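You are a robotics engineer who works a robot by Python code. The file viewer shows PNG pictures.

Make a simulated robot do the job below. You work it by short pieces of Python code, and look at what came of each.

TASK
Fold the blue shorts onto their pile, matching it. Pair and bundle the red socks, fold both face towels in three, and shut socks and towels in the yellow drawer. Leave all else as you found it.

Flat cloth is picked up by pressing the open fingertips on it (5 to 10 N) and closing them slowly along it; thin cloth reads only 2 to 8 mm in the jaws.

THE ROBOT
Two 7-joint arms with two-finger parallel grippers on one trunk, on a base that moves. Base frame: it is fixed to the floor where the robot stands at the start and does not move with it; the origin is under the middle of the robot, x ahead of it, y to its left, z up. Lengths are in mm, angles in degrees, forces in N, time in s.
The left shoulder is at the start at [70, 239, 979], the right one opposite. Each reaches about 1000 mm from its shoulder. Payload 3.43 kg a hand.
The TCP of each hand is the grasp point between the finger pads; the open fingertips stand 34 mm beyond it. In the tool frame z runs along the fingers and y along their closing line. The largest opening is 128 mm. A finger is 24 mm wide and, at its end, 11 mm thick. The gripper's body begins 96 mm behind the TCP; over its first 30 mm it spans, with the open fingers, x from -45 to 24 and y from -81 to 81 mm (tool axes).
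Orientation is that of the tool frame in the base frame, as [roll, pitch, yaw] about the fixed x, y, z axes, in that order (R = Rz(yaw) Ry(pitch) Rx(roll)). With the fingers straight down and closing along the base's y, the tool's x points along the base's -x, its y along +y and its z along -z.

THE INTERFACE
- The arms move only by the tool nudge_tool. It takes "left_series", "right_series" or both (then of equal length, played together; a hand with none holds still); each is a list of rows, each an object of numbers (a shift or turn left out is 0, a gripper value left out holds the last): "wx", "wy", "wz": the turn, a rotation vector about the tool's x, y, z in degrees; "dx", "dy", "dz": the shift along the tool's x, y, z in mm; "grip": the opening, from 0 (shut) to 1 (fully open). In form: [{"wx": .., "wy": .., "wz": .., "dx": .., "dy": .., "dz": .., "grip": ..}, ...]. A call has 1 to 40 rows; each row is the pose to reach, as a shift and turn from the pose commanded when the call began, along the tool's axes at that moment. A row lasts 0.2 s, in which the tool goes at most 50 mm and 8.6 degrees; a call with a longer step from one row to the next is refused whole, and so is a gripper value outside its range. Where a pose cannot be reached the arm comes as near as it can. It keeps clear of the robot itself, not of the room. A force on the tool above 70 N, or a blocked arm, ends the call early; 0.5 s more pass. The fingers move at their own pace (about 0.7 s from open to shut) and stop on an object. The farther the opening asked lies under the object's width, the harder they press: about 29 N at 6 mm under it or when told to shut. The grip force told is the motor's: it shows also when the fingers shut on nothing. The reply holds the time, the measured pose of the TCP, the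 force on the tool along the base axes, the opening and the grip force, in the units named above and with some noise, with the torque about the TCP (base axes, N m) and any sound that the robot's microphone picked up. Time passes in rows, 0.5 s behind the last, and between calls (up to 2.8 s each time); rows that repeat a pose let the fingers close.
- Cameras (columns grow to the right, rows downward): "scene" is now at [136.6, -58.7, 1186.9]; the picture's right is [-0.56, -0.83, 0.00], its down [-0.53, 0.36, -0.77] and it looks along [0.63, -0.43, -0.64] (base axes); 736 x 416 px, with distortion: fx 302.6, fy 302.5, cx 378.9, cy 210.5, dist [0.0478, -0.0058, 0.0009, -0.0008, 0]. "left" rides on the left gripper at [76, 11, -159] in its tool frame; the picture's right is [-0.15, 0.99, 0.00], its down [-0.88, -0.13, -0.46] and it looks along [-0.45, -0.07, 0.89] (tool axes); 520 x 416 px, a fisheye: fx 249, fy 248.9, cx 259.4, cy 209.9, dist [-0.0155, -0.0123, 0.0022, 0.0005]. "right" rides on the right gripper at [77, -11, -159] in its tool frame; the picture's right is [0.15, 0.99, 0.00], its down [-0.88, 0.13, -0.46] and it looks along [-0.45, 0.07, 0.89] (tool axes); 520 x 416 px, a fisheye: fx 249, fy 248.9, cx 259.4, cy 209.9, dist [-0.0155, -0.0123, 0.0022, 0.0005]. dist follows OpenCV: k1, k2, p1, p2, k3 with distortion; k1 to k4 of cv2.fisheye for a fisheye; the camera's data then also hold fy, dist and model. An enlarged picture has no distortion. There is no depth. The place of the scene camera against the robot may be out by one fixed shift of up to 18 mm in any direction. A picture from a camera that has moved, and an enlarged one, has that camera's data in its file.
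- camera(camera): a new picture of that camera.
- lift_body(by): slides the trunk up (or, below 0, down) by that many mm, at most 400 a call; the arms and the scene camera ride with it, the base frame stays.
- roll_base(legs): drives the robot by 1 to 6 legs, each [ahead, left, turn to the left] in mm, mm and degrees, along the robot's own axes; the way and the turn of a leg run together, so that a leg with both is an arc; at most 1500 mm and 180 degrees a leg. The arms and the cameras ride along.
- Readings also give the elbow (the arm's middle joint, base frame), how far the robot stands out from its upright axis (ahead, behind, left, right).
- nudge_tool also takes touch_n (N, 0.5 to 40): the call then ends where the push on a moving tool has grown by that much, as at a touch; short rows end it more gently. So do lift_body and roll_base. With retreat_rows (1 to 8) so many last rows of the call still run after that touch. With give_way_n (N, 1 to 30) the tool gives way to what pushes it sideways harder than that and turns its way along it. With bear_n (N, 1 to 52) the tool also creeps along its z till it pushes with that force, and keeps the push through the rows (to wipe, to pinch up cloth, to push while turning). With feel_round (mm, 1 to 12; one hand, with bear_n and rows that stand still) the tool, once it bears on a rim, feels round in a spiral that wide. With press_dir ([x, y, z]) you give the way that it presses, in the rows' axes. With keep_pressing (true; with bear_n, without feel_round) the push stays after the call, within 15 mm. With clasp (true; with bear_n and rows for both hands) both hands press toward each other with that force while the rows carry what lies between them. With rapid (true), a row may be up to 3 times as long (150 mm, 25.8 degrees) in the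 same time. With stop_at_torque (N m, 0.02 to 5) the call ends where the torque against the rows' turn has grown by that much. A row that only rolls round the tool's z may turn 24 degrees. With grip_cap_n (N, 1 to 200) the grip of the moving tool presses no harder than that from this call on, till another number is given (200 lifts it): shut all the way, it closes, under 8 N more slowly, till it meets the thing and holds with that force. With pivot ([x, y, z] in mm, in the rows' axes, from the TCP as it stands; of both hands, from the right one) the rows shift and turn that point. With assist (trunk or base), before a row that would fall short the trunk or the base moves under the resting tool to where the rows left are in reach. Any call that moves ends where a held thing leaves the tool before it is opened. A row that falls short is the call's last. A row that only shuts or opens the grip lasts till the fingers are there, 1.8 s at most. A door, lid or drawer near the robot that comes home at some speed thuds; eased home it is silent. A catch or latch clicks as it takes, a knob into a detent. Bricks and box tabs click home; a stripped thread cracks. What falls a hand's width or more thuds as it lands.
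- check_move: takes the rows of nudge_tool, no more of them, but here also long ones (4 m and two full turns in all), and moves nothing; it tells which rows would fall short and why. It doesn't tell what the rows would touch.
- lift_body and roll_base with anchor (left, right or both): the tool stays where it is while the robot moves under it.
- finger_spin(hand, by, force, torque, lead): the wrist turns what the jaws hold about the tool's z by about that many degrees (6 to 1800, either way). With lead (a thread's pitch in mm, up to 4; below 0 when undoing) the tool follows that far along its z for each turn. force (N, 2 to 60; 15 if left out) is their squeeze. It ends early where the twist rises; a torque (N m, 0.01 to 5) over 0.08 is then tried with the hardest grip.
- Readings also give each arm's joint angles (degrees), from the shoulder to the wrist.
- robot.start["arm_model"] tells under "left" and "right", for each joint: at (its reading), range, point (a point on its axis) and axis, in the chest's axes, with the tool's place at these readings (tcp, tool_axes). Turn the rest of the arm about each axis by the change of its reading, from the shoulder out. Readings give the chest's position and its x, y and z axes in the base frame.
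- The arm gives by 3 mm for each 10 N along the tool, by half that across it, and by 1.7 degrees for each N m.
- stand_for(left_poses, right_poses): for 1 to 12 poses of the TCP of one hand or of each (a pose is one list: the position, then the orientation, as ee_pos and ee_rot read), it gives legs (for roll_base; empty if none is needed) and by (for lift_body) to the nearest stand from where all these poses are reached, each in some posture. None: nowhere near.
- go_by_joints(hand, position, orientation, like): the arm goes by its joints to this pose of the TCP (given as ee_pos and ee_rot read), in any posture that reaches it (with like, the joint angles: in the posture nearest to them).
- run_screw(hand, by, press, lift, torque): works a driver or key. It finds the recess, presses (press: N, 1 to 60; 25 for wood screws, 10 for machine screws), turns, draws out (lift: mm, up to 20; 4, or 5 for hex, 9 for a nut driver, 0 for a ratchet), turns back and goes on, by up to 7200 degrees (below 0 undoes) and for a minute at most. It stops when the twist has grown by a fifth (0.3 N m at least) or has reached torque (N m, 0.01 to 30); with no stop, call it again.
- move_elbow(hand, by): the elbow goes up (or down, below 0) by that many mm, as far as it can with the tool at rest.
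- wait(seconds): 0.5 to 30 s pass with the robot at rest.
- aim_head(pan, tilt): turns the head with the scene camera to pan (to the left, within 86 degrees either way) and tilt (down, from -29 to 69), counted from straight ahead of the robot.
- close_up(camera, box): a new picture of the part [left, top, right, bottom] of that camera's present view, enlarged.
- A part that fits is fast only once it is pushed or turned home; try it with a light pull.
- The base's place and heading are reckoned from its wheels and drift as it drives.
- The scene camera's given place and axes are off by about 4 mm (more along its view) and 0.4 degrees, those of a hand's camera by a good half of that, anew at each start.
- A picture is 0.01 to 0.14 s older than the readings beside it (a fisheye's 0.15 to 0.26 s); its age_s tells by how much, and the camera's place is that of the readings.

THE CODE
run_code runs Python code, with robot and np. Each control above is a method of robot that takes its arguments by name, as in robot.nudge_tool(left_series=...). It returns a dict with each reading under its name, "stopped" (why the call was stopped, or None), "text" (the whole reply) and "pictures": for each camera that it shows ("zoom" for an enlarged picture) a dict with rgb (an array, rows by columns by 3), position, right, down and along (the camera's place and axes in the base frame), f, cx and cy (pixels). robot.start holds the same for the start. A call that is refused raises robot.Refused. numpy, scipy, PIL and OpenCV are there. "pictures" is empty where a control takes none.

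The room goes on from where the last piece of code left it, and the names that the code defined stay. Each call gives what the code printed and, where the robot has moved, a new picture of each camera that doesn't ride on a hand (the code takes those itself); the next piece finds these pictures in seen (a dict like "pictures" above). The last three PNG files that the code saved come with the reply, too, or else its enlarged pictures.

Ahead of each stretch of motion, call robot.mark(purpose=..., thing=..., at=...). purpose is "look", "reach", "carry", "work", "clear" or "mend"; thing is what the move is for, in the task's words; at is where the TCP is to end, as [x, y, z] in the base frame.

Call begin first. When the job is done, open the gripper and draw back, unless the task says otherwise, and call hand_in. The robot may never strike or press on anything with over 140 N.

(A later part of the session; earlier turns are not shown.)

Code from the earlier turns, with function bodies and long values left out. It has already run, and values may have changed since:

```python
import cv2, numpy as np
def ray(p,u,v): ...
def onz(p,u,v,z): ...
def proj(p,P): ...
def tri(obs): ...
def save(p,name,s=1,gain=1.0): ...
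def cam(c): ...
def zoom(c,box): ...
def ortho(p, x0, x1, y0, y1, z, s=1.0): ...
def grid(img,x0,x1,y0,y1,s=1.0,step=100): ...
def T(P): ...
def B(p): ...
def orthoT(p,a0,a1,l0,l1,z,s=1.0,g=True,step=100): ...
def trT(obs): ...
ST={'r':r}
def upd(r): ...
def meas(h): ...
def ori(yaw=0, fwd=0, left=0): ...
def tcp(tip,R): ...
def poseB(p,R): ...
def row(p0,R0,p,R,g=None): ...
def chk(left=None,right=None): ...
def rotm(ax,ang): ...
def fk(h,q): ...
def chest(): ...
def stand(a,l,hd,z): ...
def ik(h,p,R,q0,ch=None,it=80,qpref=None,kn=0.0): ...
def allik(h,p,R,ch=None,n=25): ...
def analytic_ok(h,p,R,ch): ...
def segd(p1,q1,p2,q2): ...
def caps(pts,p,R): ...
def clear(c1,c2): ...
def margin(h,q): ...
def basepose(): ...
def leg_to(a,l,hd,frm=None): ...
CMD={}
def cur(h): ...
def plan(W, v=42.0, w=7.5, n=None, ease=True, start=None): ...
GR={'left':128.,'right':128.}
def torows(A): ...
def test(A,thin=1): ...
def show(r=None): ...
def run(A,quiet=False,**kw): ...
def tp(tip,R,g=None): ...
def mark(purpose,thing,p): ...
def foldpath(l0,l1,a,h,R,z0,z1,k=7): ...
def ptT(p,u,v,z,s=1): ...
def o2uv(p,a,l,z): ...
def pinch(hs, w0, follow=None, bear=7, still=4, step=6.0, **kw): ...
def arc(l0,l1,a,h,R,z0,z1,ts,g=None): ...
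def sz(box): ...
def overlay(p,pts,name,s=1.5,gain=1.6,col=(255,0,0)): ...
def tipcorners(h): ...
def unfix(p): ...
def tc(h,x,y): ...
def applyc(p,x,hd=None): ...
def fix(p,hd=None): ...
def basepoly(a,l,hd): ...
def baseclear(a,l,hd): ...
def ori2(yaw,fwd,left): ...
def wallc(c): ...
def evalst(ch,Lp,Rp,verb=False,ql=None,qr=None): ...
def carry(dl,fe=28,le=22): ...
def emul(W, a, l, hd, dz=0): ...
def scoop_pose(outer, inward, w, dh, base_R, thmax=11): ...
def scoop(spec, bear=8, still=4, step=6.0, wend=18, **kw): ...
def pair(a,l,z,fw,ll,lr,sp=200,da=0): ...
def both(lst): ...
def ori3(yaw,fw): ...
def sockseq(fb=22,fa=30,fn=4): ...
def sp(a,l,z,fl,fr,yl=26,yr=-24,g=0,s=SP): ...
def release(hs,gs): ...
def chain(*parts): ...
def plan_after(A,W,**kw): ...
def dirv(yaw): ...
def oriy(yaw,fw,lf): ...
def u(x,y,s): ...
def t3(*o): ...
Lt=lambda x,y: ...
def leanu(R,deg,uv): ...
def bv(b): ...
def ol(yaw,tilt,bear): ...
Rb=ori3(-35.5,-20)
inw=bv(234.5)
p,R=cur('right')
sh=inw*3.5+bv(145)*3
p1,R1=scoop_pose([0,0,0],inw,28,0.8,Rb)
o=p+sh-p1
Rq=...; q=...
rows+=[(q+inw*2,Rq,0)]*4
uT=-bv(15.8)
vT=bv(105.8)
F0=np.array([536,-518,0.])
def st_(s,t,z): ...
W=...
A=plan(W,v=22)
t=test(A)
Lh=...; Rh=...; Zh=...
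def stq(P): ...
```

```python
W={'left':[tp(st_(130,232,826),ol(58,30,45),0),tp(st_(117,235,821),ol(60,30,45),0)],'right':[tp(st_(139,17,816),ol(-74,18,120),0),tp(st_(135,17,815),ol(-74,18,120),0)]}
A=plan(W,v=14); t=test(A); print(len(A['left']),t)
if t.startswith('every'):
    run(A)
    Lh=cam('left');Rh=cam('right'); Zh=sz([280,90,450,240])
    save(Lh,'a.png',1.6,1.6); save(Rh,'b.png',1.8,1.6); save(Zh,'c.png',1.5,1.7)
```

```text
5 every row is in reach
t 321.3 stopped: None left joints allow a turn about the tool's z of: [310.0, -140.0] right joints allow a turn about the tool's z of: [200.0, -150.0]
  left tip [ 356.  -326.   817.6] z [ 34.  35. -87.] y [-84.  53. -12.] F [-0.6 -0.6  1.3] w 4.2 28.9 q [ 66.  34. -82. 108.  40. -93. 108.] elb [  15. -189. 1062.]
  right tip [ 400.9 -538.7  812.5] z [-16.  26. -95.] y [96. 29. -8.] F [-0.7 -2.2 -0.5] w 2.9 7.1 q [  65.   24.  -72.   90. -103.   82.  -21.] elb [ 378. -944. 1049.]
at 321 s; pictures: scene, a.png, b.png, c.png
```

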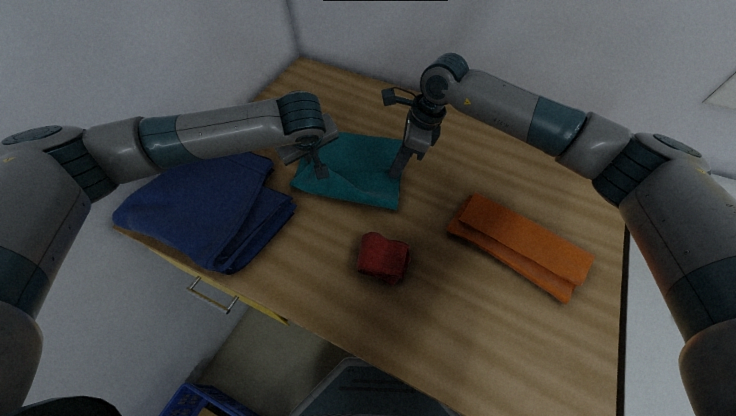

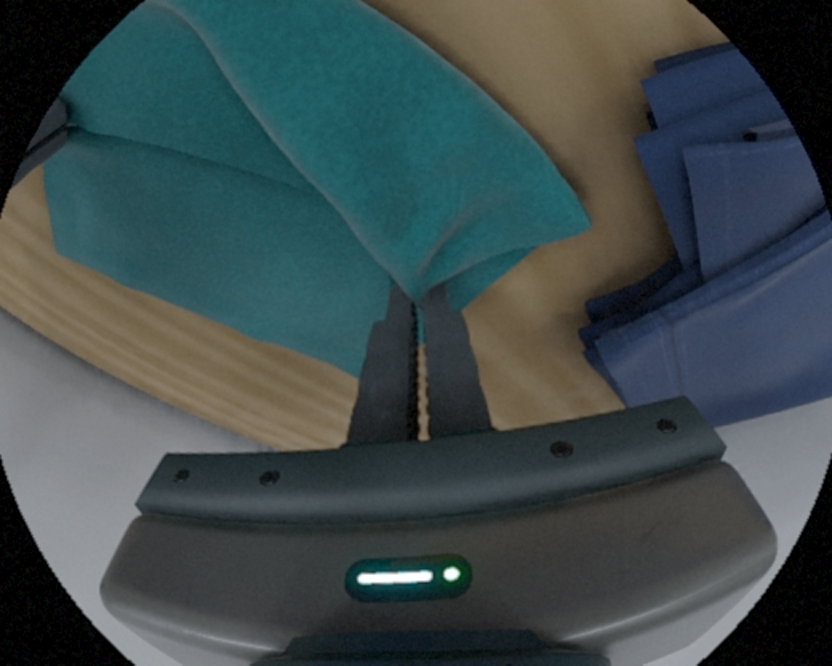

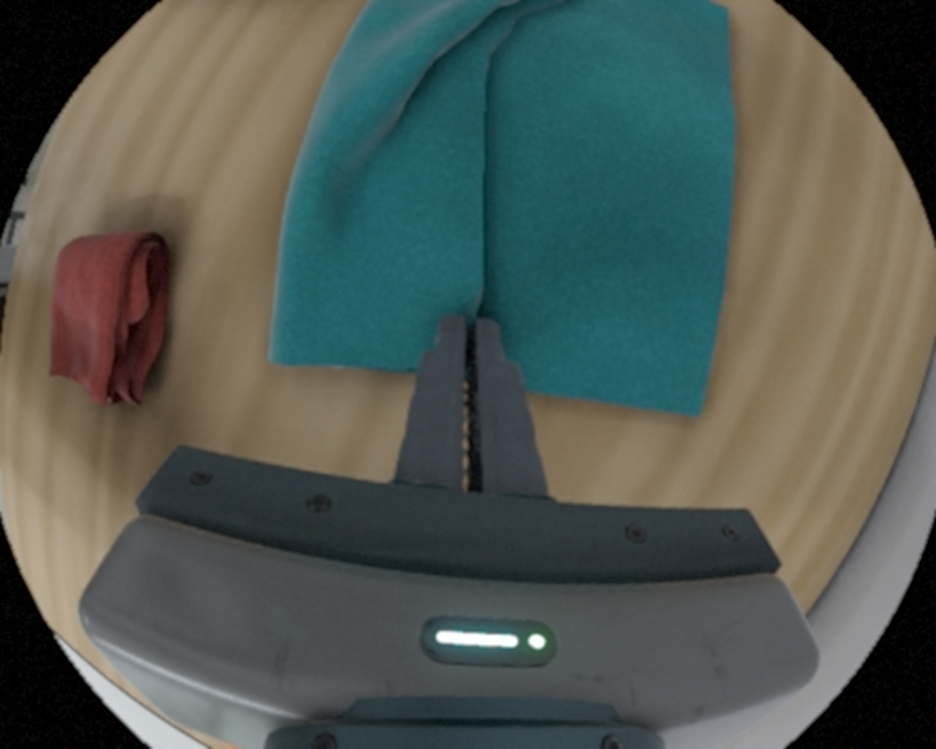

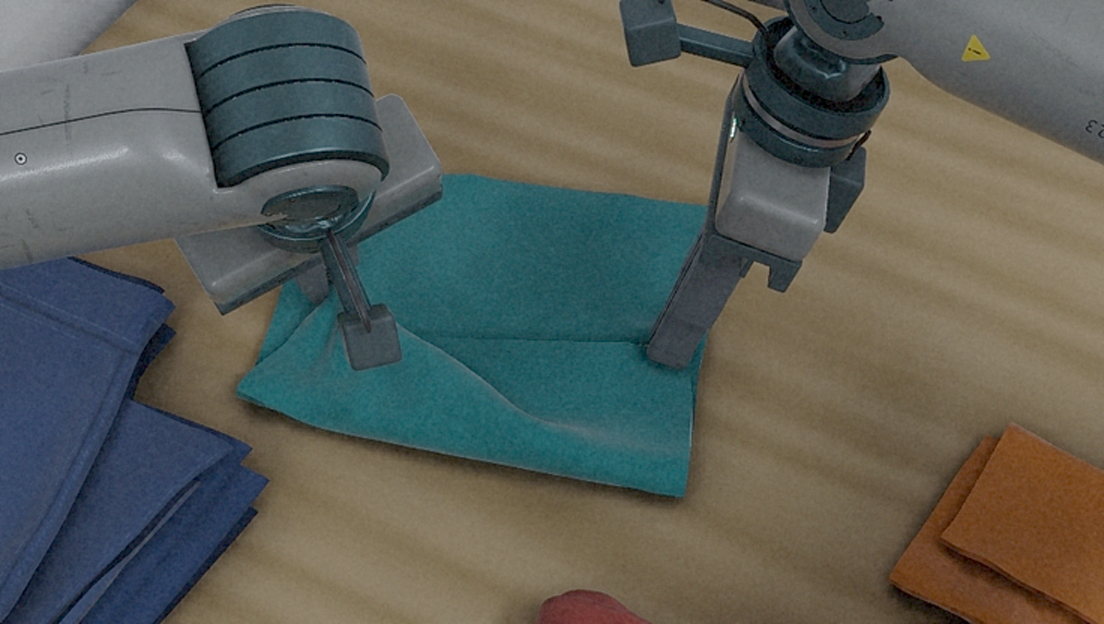

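```python
W={'left':[tp(st_(120,241,824),ol(56,30,45),0),tp(st_(124,247,822),ol(50,30,45),0)],'right':[tp(st_(133,16,817),ol(-74,18,120),0),tp(st_(132,15,816),ol(-74,18,120),0)]}
A=plan(W,v=14); t=test(A); print(len(A['left']),t)
if t.startswith('every'):
    run(A)
    Lh=cam('left');Rh=cam('right'); Zh=sz([280,90,450,240])
    save(Lh,'a.png',1.6,1.6); save(zoom('right',[170,0,370,130]),'b.png',1.8,1.6); save(Zh,'c.png',1.5,1.7)
```

```text
4 every row is in reach
t 322.7 stopped: None left joints allow a turn about the tool's z of: [300.0, -150.0] right joints allow a turn about the tool's z of: [200.0, -150.0]
  left tip [ 346.1 -316.3  818.9] z [ 34.  35. -87.] y [-76.  65.  -3.] F [ 0.8 -1.5  1. ] w 4.2 29.7 q [ 67.  36. -84. 110.  40. -92.  99.] elb [   7. -179. 1072.]
  right tip [ 404.4 -540.   812.9] z [-15.  26. -95.] y [96. 29. -7.] F [-0.6 -0.9 -0.1] w 2.9 6.9 q [  65.   24.  -72.   90. -103.   82.  -22.] elb [ 379. -944. 1049.]
at 323 s; pictures: scene, a.png, b.png, c.png
```

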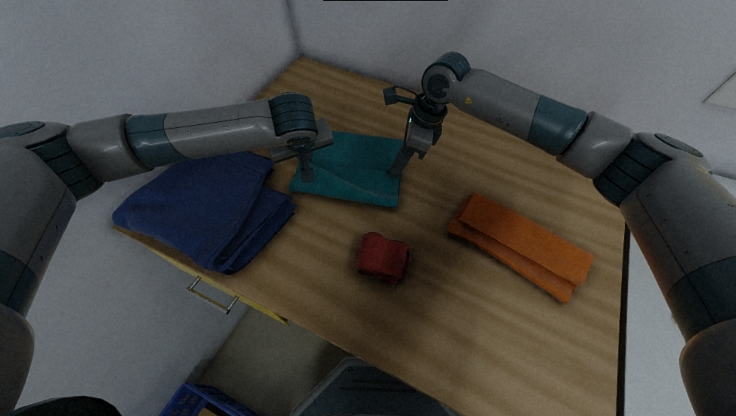

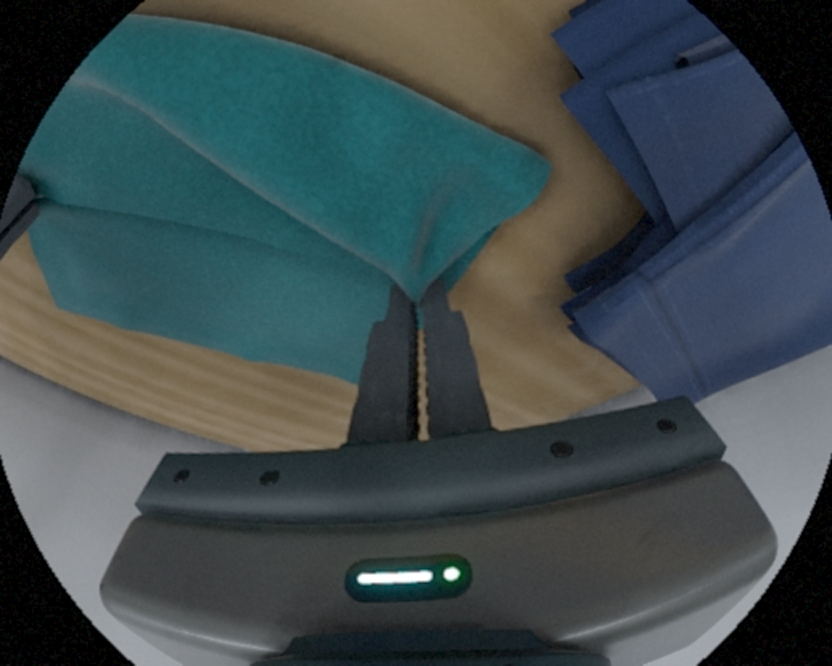

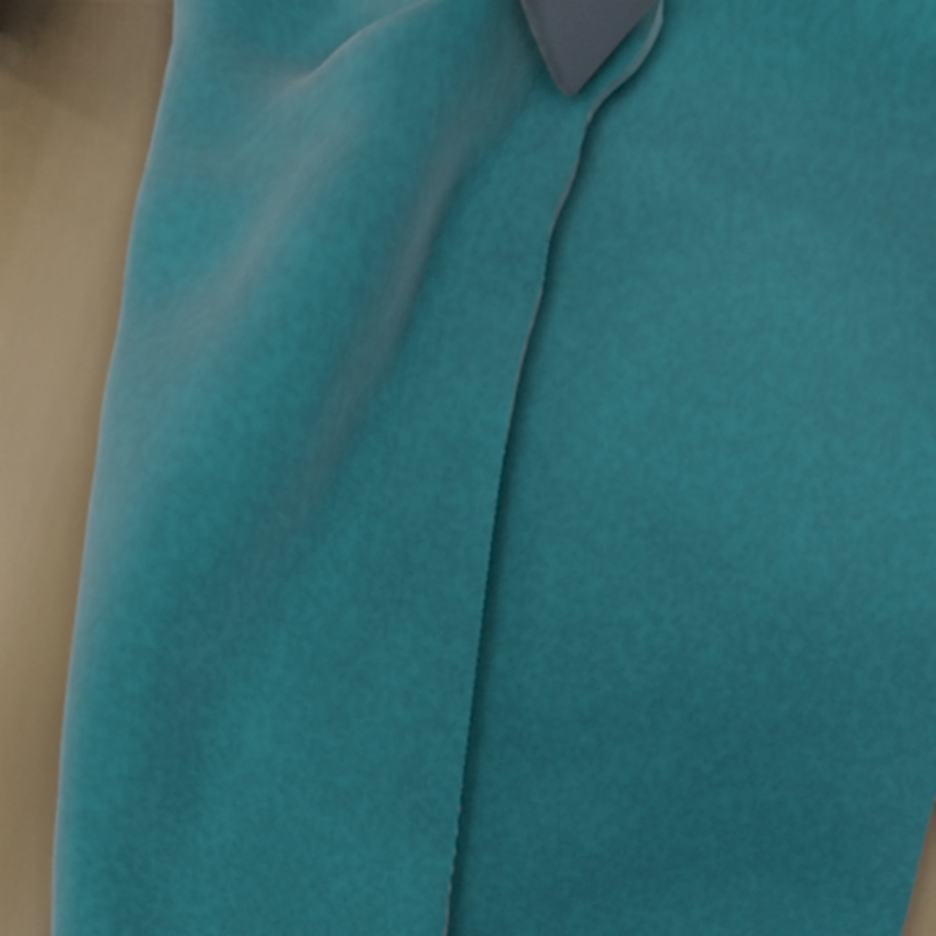

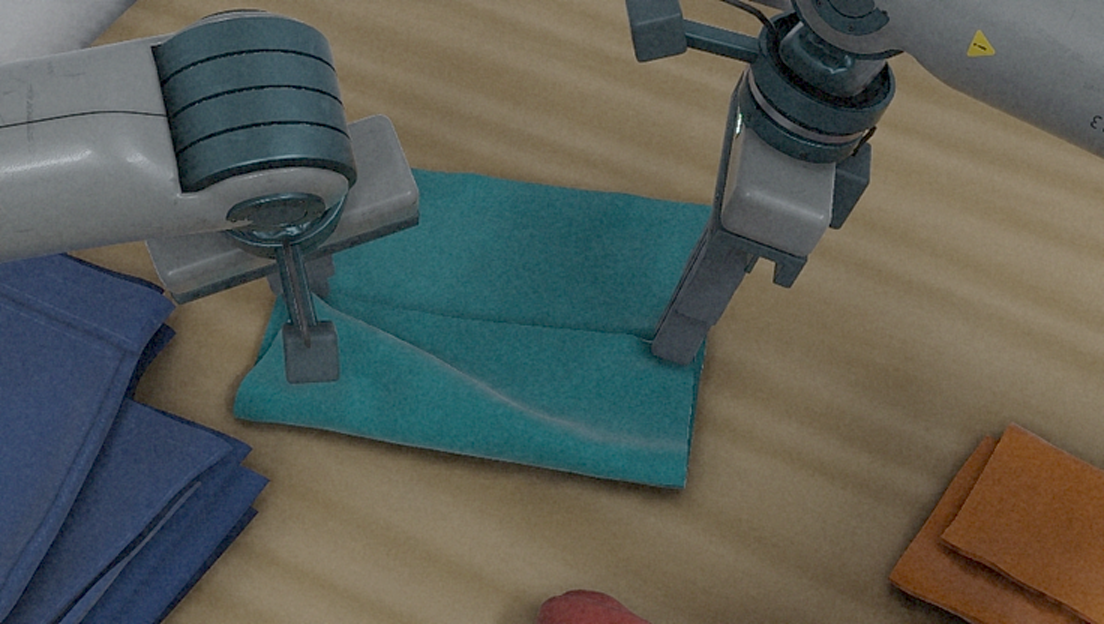

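```python
print('FR',stq(ptT(Lh,57,305,803,1.6)),'fold',[stq(ptT(Lh,x,y,809,1.6)) for x,y in [(550,165),(400,85),(270,38),(140,14)]],'hem',[stq(ptT(Lh,x,y,807,1.6)) for x,y in [(300,255),(150,220)]])
for yL in (-74.2,105.8):
    sg=1 if yL<0 else -1
    RbL=ori3(yL,sg*8); RbR=ori3(-74.2,-14)
    Lp=[scoop_pose(st_(3,249,808),uT,32,1.0,RbL)]; Rp=[scoop_pose(st_(3,17,808),uT,32,1.0,RbR)]
    for s,z,ln in [(-2,812,0),(40,865,0),(100,875,10),(170,850,18),(196,820,22)]:
        Lp.append(tp(st_(s,249,z),leanu(RbL,ln,-uT),0)); Rp.append(tp(st_(s,17,z),leanu(RbR,ln,-uT),0))
    ql=np.array(ST['r']['left_joint angles']); ql[6]+=(yL-50)
    print(yL,np.array(evalst(chest(),Lp,Rp,True,ql=ql)))
    mid=tp(st_(70,252,870),ol((50+yL)/2,15,20),30)
    A=plan({'left':[mid]+Lp,'right':[tp(st_(70,17,860),RbR,30)]+Rp}); print(len(A['left']),test(A,2))
```

```text
FR [  5.8  -1.4 803. ] fold [array([222.7, 263.6, 809. ]), array([225.5, 192.8, 809. ]), array([227.9, 142.9, 809. ]), array([230.2,  88.3, 809. ])] hem [array([124.2, 183.7, 807. ]), array([123.3, 100.3, 807. ])]
[ 67.  16. -54.  48.  63. -94. -74.] 0 [ 79.  16. -93.  61. -86.  70. -38.] 0 146 140 [ 111. -275. 1066.] [ 395. -867. 1132.]
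[ 68.  12. -48.  42.  56. -94. -78.] 0 [ 80.  14. -93.  57. -86.  69. -41.] 0 146 136 [ 126. -294. 1070.] [ 393. -856. 1137.]
[ 70.  23. -59.  63.  70. -97. -65.] 0 [ 84.  20. -93.  73. -87.  71. -30.] 0 146 148 [  85. -234. 1085.] [ 405. -894. 1168.]
[ 68.  37. -66.  92.  72. -87. -49.] 0 [  83.   26.  -92.   97. -104.   70.  -10.] 0 146 85 [   3. -167. 1088.] [ 408. -941. 1161.]
[ 62.  47. -68. 112.  63. -80. -39.] 0 [  75.   28.  -89.  115. -124.   77.    5.] 0 146 54 [ -73. -136. 1072.] [ 399. -958. 1109.]
[ 56.  50. -69. 118.  55. -76. -35.] 0 [  68.   27.  -89.  120. -135.   82.    9.] 0 146 51 [-107. -133. 1052.] [ 385. -961. 1063.]
-74.2 [  0.  145.7  17.7  51.2]
31 every row is in reach
[ 65.  14. -45.  48.  54. -98. 104.] 0 [ 79.  16. -93.  61. -86.  70. -38.] 0 101 173 [ 113. -288. 1051.] [ 395. -867. 1132.]
[ 65.   9. -34.  42.  43. -98.  98.] 0 [ 80.  14. -93.  57. -86.  69. -41.] 0 101 170 [ 130. -313. 1052.] [ 393. -856. 1137.]
[  64.   18.  -44.   62.   57. -105.  111.] 0 [ 84.  20. -93.  73. -87.  71. -30.] 0 101 177 [  91. -259. 1051.] [ 405. -894. 1168.]
[ 62.  34. -55.  92.  66. -94. 128.] 0 [  83.   26.  -92.   97. -104.   70.  -10.] 0 101 102 [   5. -184. 1052.] [ 408. -941. 1161.]
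[ 53.  44. -55. 112.  60. -88. 137.] 0 [  75.   28.  -89.  115. -124.   77.    5.] 0 101 74 [ -75. -156. 1025.] [ 399. -958. 1109.]
[ 44.  46. -52. 118.  52. -85. 138.] 0 [  68.   27.  -89.  120. -135.   82.    9.] 0 101 78 [-114. -160.  995.] [ 385. -961. 1063.]
105.8 [  0.  100.8  10.2  73.8]
21 every row is in reach
at 323 s; pictures: scene
```

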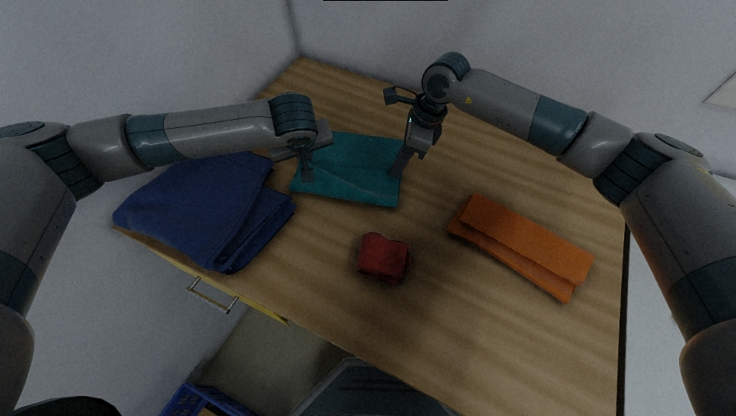

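```python
RbL=ori3(105.8,-3); RbR=ori3(-74.2,-14)
pl,Rl=scoop_pose(st_(2,249,801+4.5+18),uT,32,1.2,RbL); pr,Rr=scoop_pose(st_(2,17,801+4.5+3+18),uT,32,1.2,RbR)
A0={}
for h,d in (('left',bv(40)),('right',-uT)):
    p,R=cur(h); A0[h]=[(p,R,14),(p+[0,0,1],R,24),(p+d*9+[0,0,2],R,None),(p+d*22+[0,0,7],R,None)]
W={'left':[tp(st_(62,254,852),ol(76,17,35),30),(pl,Rl,32)],'right':[tp(st_(64,17,846),ol(-74,16,112),30),(pr,Rr,32)]}
A=chain(A0,plan_after(A0,W,v=28)); t=test(A); print(len(A['left']),t)
if t.startswith('every'):
    mark('reach','teal face towel',pr); run(A)
    Lh=cam('left');Rh=cam('right'); Zh=sz([280,90,450,240])
    save(Lh,'a.png',1.8,1.6); save(Rh,'b.png',1.8,1.6); save(Zh,'c.png',1.5,1.7)
```

```text
15 every row is in reach
t 327.3 stopped: None left joints allow a turn about the tool's z of: [280.0, -60.0] right joints allow a turn about the tool's z of: [230.0, -130.0]
  left tip [ 447.7 -285.1  820.5] z [  -4.   -6. -100.] y [-96. -27.   5.] F [-0.7  0.  -0.1] w 32.1 0.0 q [ 72.  17. -65.  51.  68. -94. 111.] elb [ 114. -270. 1091.]
  right tip [ 513.8 -506.8  824.1] z [-10.  22. -97.] y [96. 27. -4.] F [ 0.8 -0.8 -0.4] w 31.9 0.1 q [  72.   15.  -73.   63. -101.   82.  -38.] elb [ 383. -871. 1088.]
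at 327 s; pictures: scene, a.png, b.png, c.png
```

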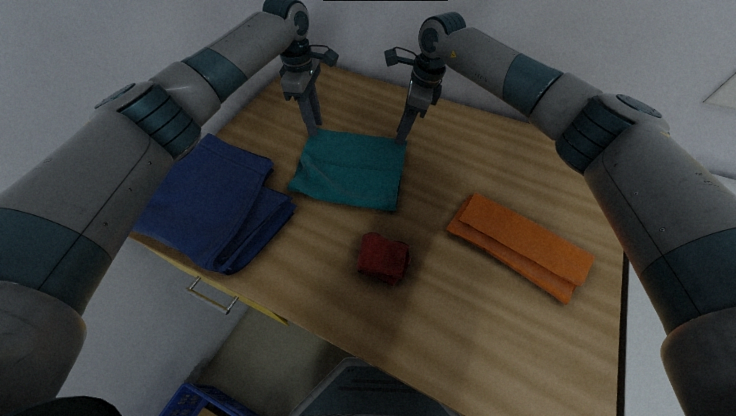

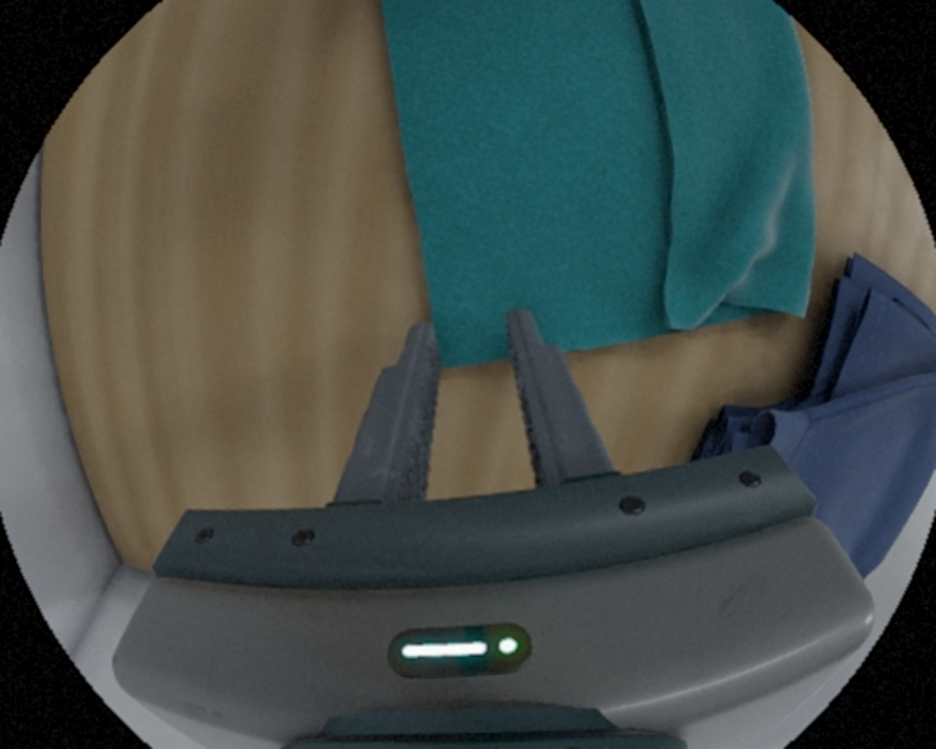

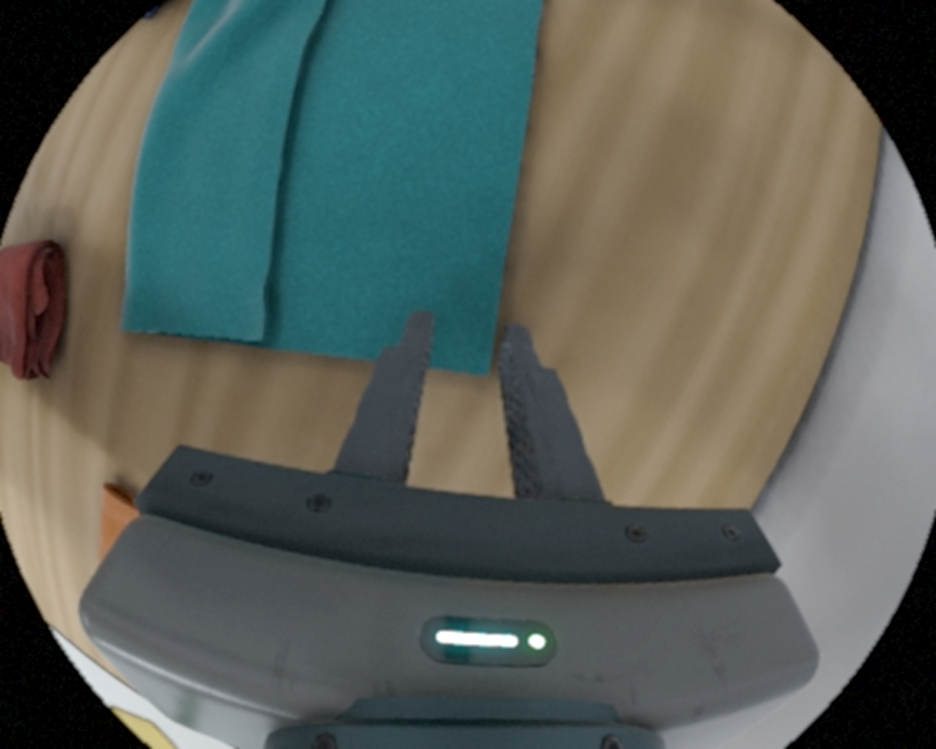

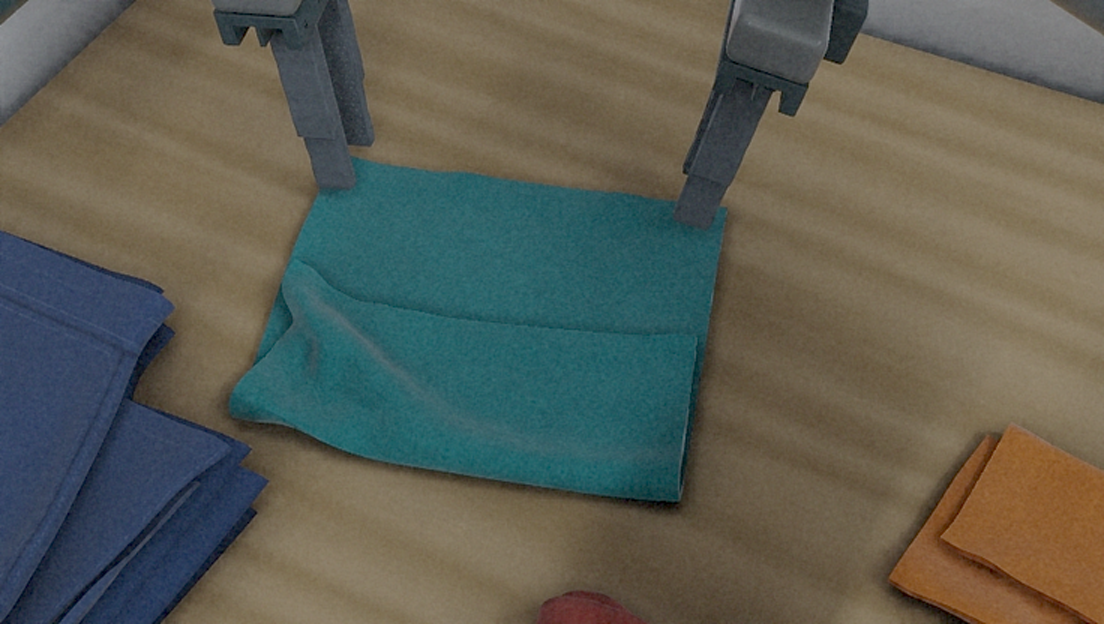

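```python
FL=ptT(Lh,441,367,803,1.8); FR=ptT(Rh,489,374,803,1.8)
print(stq(FL),stq(FR),'fold',stq(ptT(Lh,805,317,810,1.8)),stq(ptT(Lh,813,150,809,1.8)),stq(ptT(Rh,124,330,808,1.8)),stq(ptT(Rh,140,160,809,1.8)),'hem',stq(ptT(Lh,668,320,812,1.8)),stq(ptT(Lh,670,150,807,1.8)),stq(ptT(Rh,264,340,807,1.8)))
oL=FL-uT*4-vT*17; oR=FR-uT*4+vT*19
pl,Rl=scoop_pose([oL[0],oL[1],801+6],uT,32,1.2,RbL); pr,Rr=scoop_pose([oR[0],oR[1],801+6+3],uT,32,1.2,RbR)
run(plan({'left':[(pl,Rl,32)],'right':[(pr,Rr,32)]},v=16),quiet=True)
mark('work','teal face towel',tcp(st_(196,17,820),RbR))
scoop({'left':(uT,32,1.2,RbL),'right':(uT,32,1.2,RbR)},bear=7,still=3,step=7,wend=14)
save(zoom('right',[190,120,330,232]),'a.png',1.2,1.6); save(zoom('left',[190,120,330,232]),'b.png',1.2,1.6)
```

```text
[  5.7 268.9 803. ] [  2.9  -2.8 803. ] fold [234.8 268.2 810. ] [243.1 162.3 809. ] [233.7  -5.4 808. ] [233.9 103.1 809. ] hem [127.3 258.  812. ] [136.4 169.5 807. ] [125.5  -0.3 807. ]
t 330.6 stopped: None left joints allow a turn about the tool's z of: [280.0, -70.0] right joints allow a turn about the tool's z of: [230.0, -130.0]
  left tip [ 437.1 -285.9  804.1] z [ -8.  -7. -99.] y [-96. -27.   9.] F [1.8 0.4 6.1] w 0.0 22.8 q [ 70.  16. -65.  48.  68. -95. 110.] elb [ 115. -275. 1084.]
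  right tip [ 506.9 -507.6  805.1] z [-15.  22. -97.] y [96. 27. -9.] F [2.5 0.  7. ] w 5.0 6.4 q [  70.   14.  -72.   59. -100.   82.  -40.] elb [ 378. -863. 1079.]
at 331 s; pictures: scene, a.png, b.png
```

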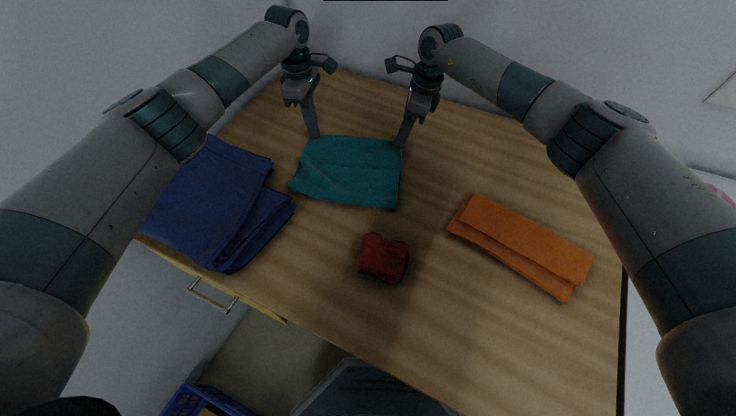

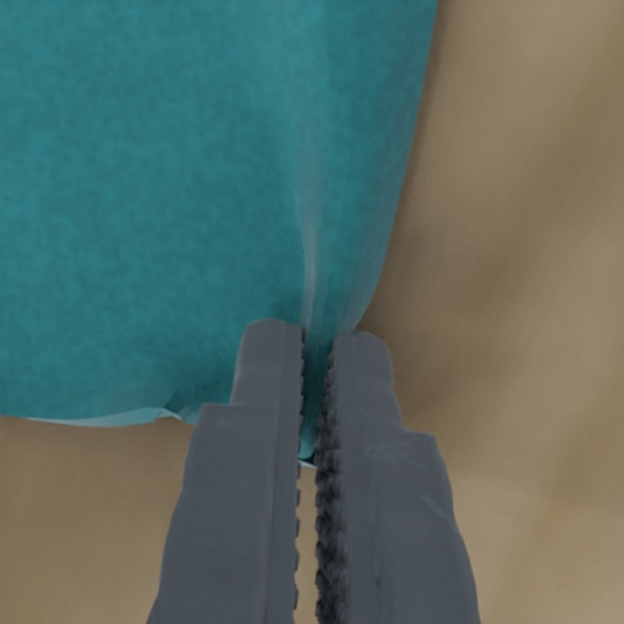

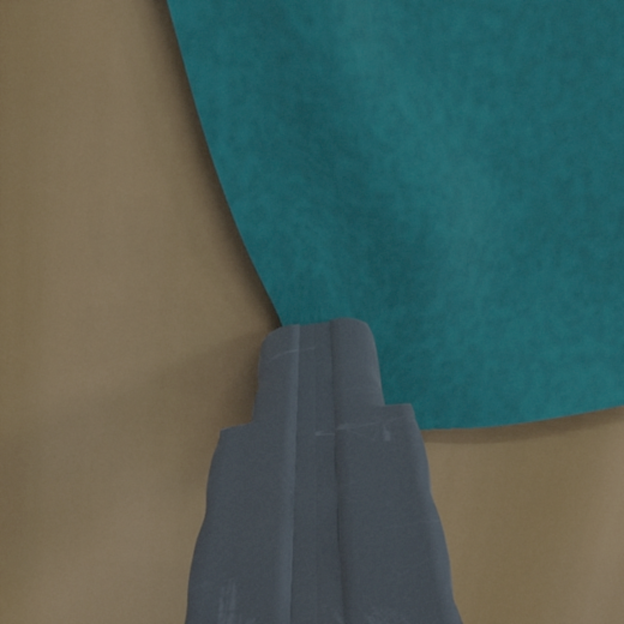

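```python
GR.update(left=0,right=0); CMD.clear()
p,R=cur('left'); pl,Rl=scoop_pose(st_(14,250,817),uT,32,0.0,RbL)
mark('mend','teal face towel',pl)
A=plan({'left':[(p+[0,0,8]-uT*2,R,8),(pl,Rl,32)]},v=10); print(len(A['left'])); run(A)
Lh=zoom('left',[190,120,330,232]); save(Lh,'b.png',1.6,1.6)
```

```text
4
t 332.2 stopped: None left joints allow a turn about the tool's z of: [280.0, -60.0]
  left tip [ 437.9 -285.3  813.1] z [   1.   -5. -100.] y [-96. -28.   1.] F [-0.7  0.4 -0.1] w 31.9 0.0 q [ 69.  20. -64.  58.  66. -93. 115.] elb [  94. -253. 1076.]
  right tip [ 506.8 -507.8  805.2] z [-15.  21. -97.] y [96. 27. -9.] F [ 2.  -0.3  5.7] w 5.0 6.8 q [  70.   14.  -72.   59. -100.   83.  -40.] elb [ 378. -864. 1079.]
at 332 s; pictures: scene, b.png
```

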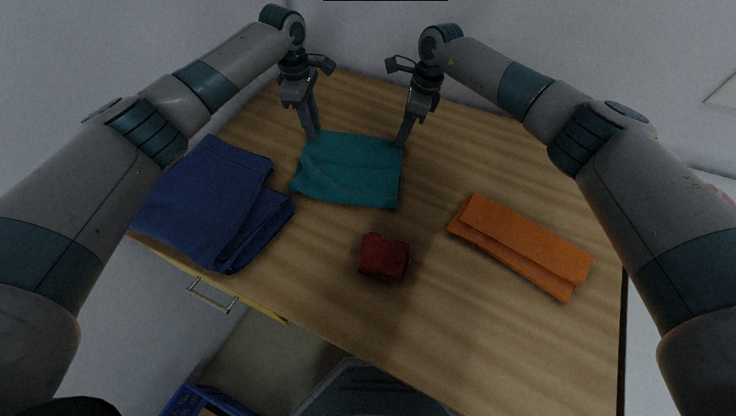

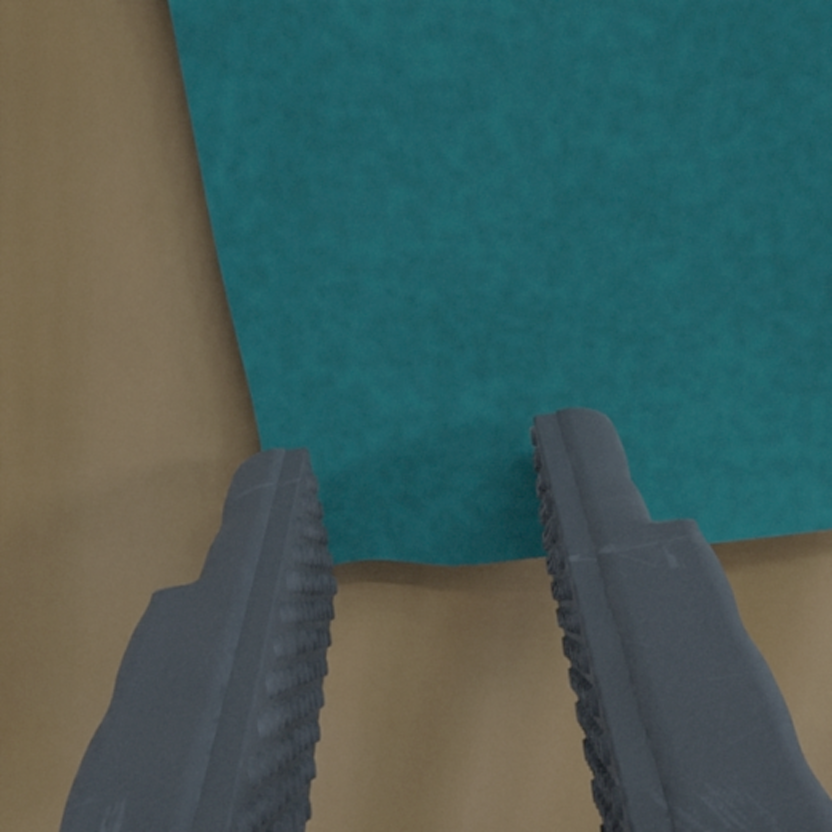

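```python
e=ptT(Lh,258,440,803.5,1.6); print(stq(e),stq(ptT(Lh,450,565,803,1.6)))
pl,Rl=scoop_pose(st_(stq(e)[0]-3,250,809),uT,32,0.4,RbL)
run(plan({'left':[(pl,Rl,32)]},v=12),quiet=True)
scoop({'left':(uT,32,0.4,RbL)},bear=7,still=4,step=6,wend=14)
save(zoom('left',[190,120,330,232]),'b.png',1.2,1.6)
```

```text
[  8.  242.6 803.5] [ 35. 268. 803.]
t 335.7 stopped: None left joints allow a turn about the tool's z of: [280.0, -60.0]
  left tip [ 437.6 -286.8  804. ] z [  -1.   -6. -100.] y [-96. -28.   3.] F [2.2 0.7 6.6] w 5.2 6.5 q [ 68.  19. -64.  56.  66. -93. 114.] elb [  99. -260. 1073.]
  right tip [ 506.2 -508.3  805.2] z [-15.  21. -97.] y [96. 27. -9.] F [ 1.8 -0.1  5.4] w 5.0 6.3 q [  70.   14.  -72.   59. -100.   83.  -40.] elb [ 378. -864. 1078.]
at 336 s; pictures: scene, b.png
```

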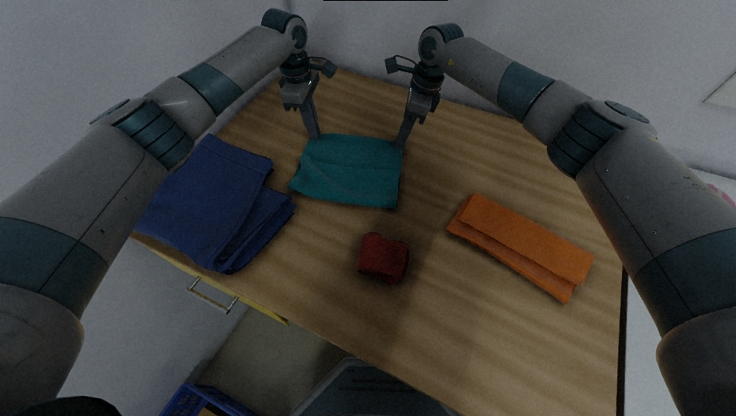

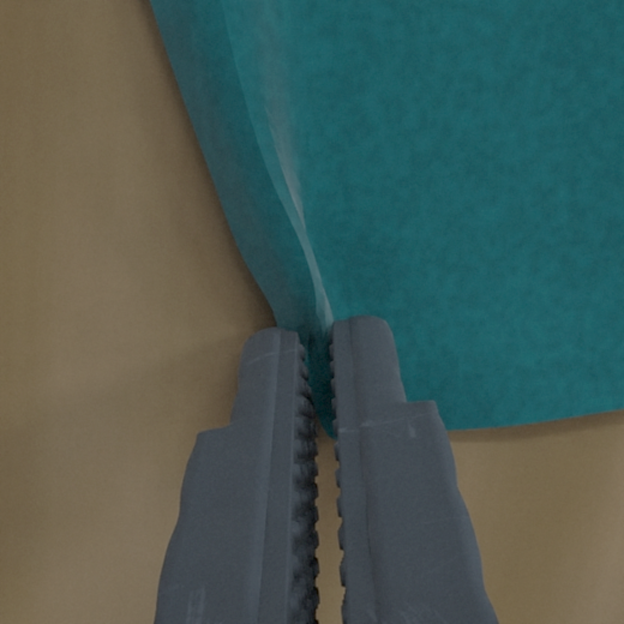

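```python
GR.update(left=0,right=0); CMD.clear()
tl=stq(meas('left')[0]+34*meas('left')[1][:,2]); tr=stq(meas('right')[0]+34*meas('right')[1][:,2]); print(tl,tr)
W={'left':[],'right':[]}
for d,z,ln in [(-14,810,2),(-29,815,3),(-12,850,2),(38,879,6),(96,876,12),(143,853,18),(163,824,22)]:
    W['left'].append(tp(st_(tl[0]+d,tl[1]-0.5,z+(3 if d>100 else 0)),leanu(RbL,ln,-uT),0)); W['right'].append(tp(st_(tr[0]+d+(3 if d>100 else 0),tr[1]+0.5,z+1),leanu(RbR,ln,-uT),0))
A=plan(W,v=24); t=test(A); print(len(A['left']),t,np.array(evalst(chest(),W['left'],W['right'])))
if t.startswith('every'):
    mark('work','teal face towel',W['right'][-1][0]); run(A)
    Lh=cam('left');Rh=cam('right'); Zh=sz([280,90,450,240])
    save(Lh,'a.png',1.8,1.6); save(Rh,'b.png',1.8,1.6); save(Zh,'c.png',1.5,1.7)
```

```text
[ 31.7 249.3 804. ] [ 26.   17.5 805.2]
15 every row is in reach [ 0.  81.3 11.3 80.5]
t 339.3 stopped: None left joints allow a turn about the tool's z of: [350.0, -60.0] right joints allow a turn about the tool's z of: [210.0, -230.0]
  left tip [ 278.2 -331.   823.9] z [ 37.   5. -93.] y [-90. -25. -37.] F [ 0.3 -0.3  0.5] w 4.4 4.6 q [ 50.  46. -60. 120.  50. -87. 144.] elb [ -97. -154. 1021.]
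  right tip [ 345.6 -552.6  822. ] z [ 28.  32. -90.] y [89. 25. 37.] F [ 1.3 -0.9  0.7] w 5.0 6.3 q [  64.   26.  -83.  119. -136.   86.    5.] elb [ 375. -961. 1041.]
at 339 s; pictures: scene, a.png, b.png, c.png
```

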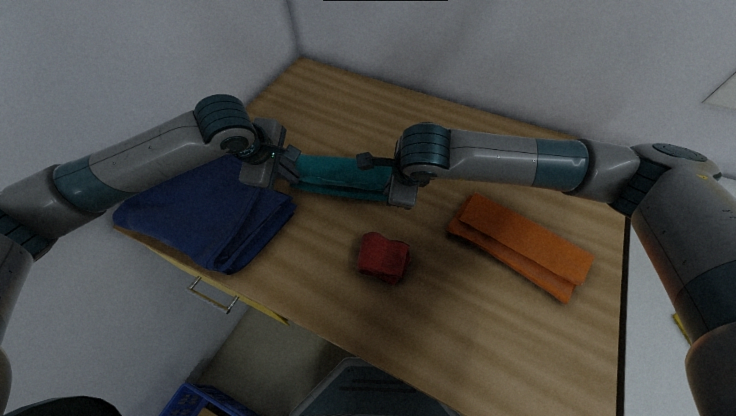

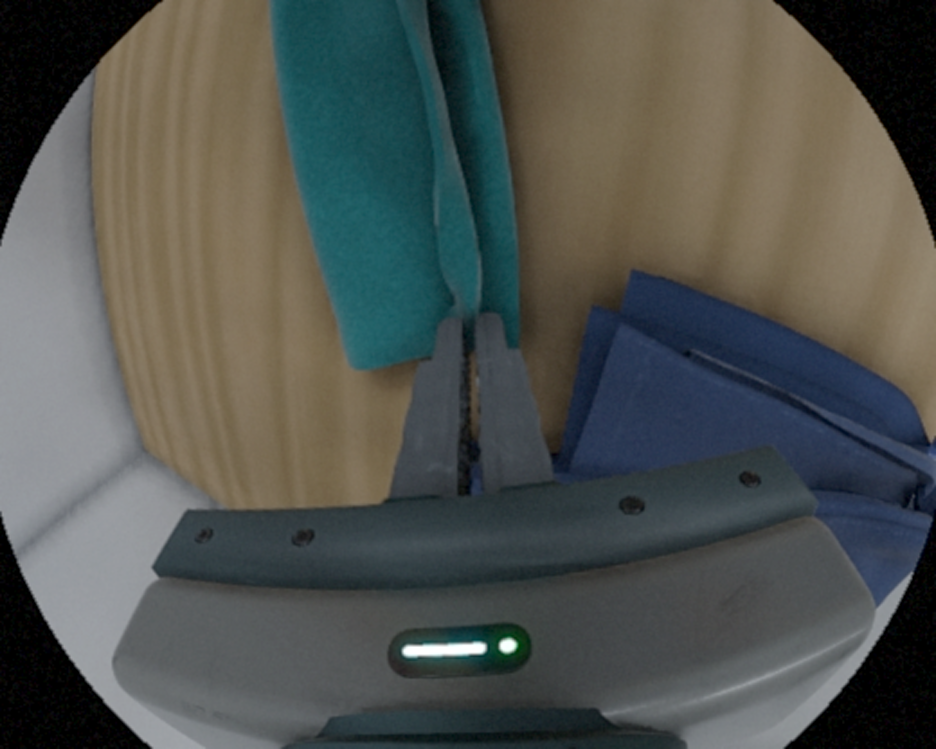

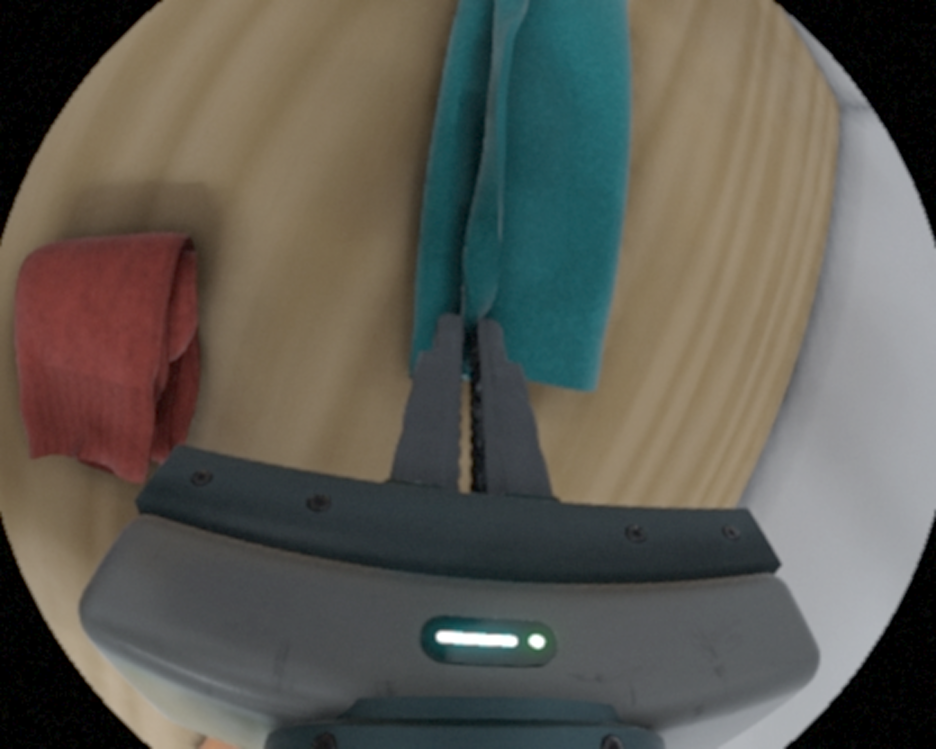

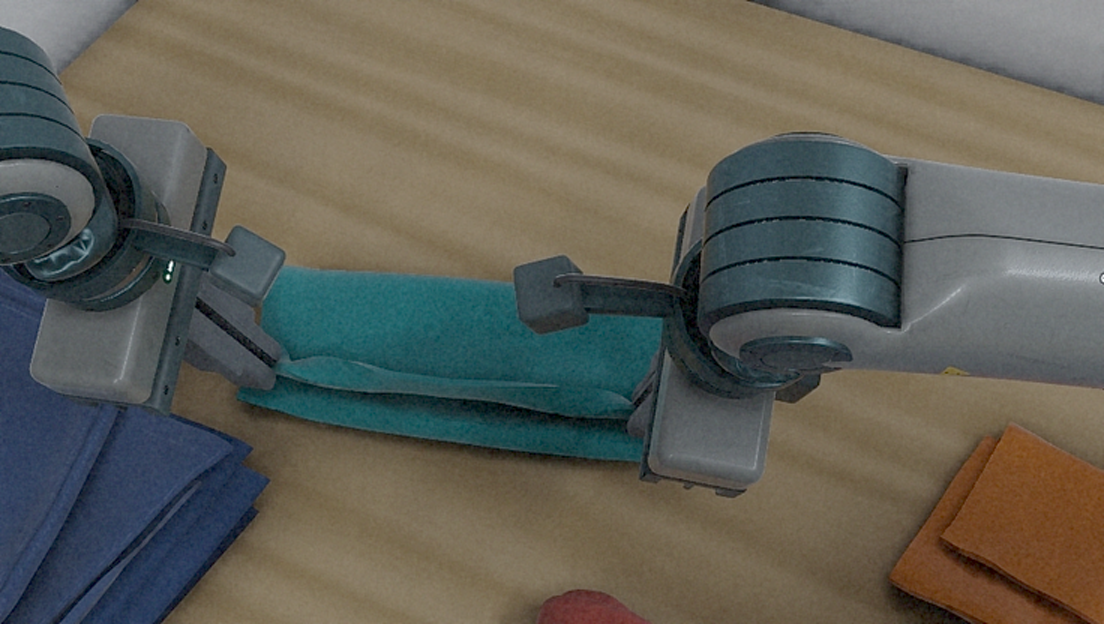

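```python
print('L: F fold',stq(ptT(Lh,352,367,811,1.8)),stq(ptT(Lh,295,170,811,1.8)),'N fold',stq(ptT(Lh,519,345,806,1.8)),stq(ptT(Lh,510,170,806,1.8)))
print('R: F fold',stq(ptT(Rh,596,390,811,1.8)),stq(ptT(Rh,627,170,811,1.8)),'N fold',stq(ptT(Rh,412,372,806,1.8)),stq(ptT(Rh,428,170,806,1.8)))
print(stq(meas('left')[0]+34*meas('left')[1][:,2]),stq(meas('right')[0]+34*meas('right')[1][:,2]))
Ro=sz([430,175,600,315]); save(Ro,'a.png',1.5,1.5); save(orthoT(Ro,200,520,-1060,-660,812,2.2,step=50),'b.png')
```

```text
L: F fold [113.3 273.7 811. ] [103. 153. 811.] N fold [216.  262.1 806. ] [222.4 177.6 806. ]
R: F fold [ 97.   -7.5 811. ] [100.7 126.9 811. ] N fold [211.2  -2.6 806. ] [217.3  95.2 806. ]
[197.1 250.1 823.9] [192.6  18.5 822. ]
at 339 s; pictures: a.png, b.png
```

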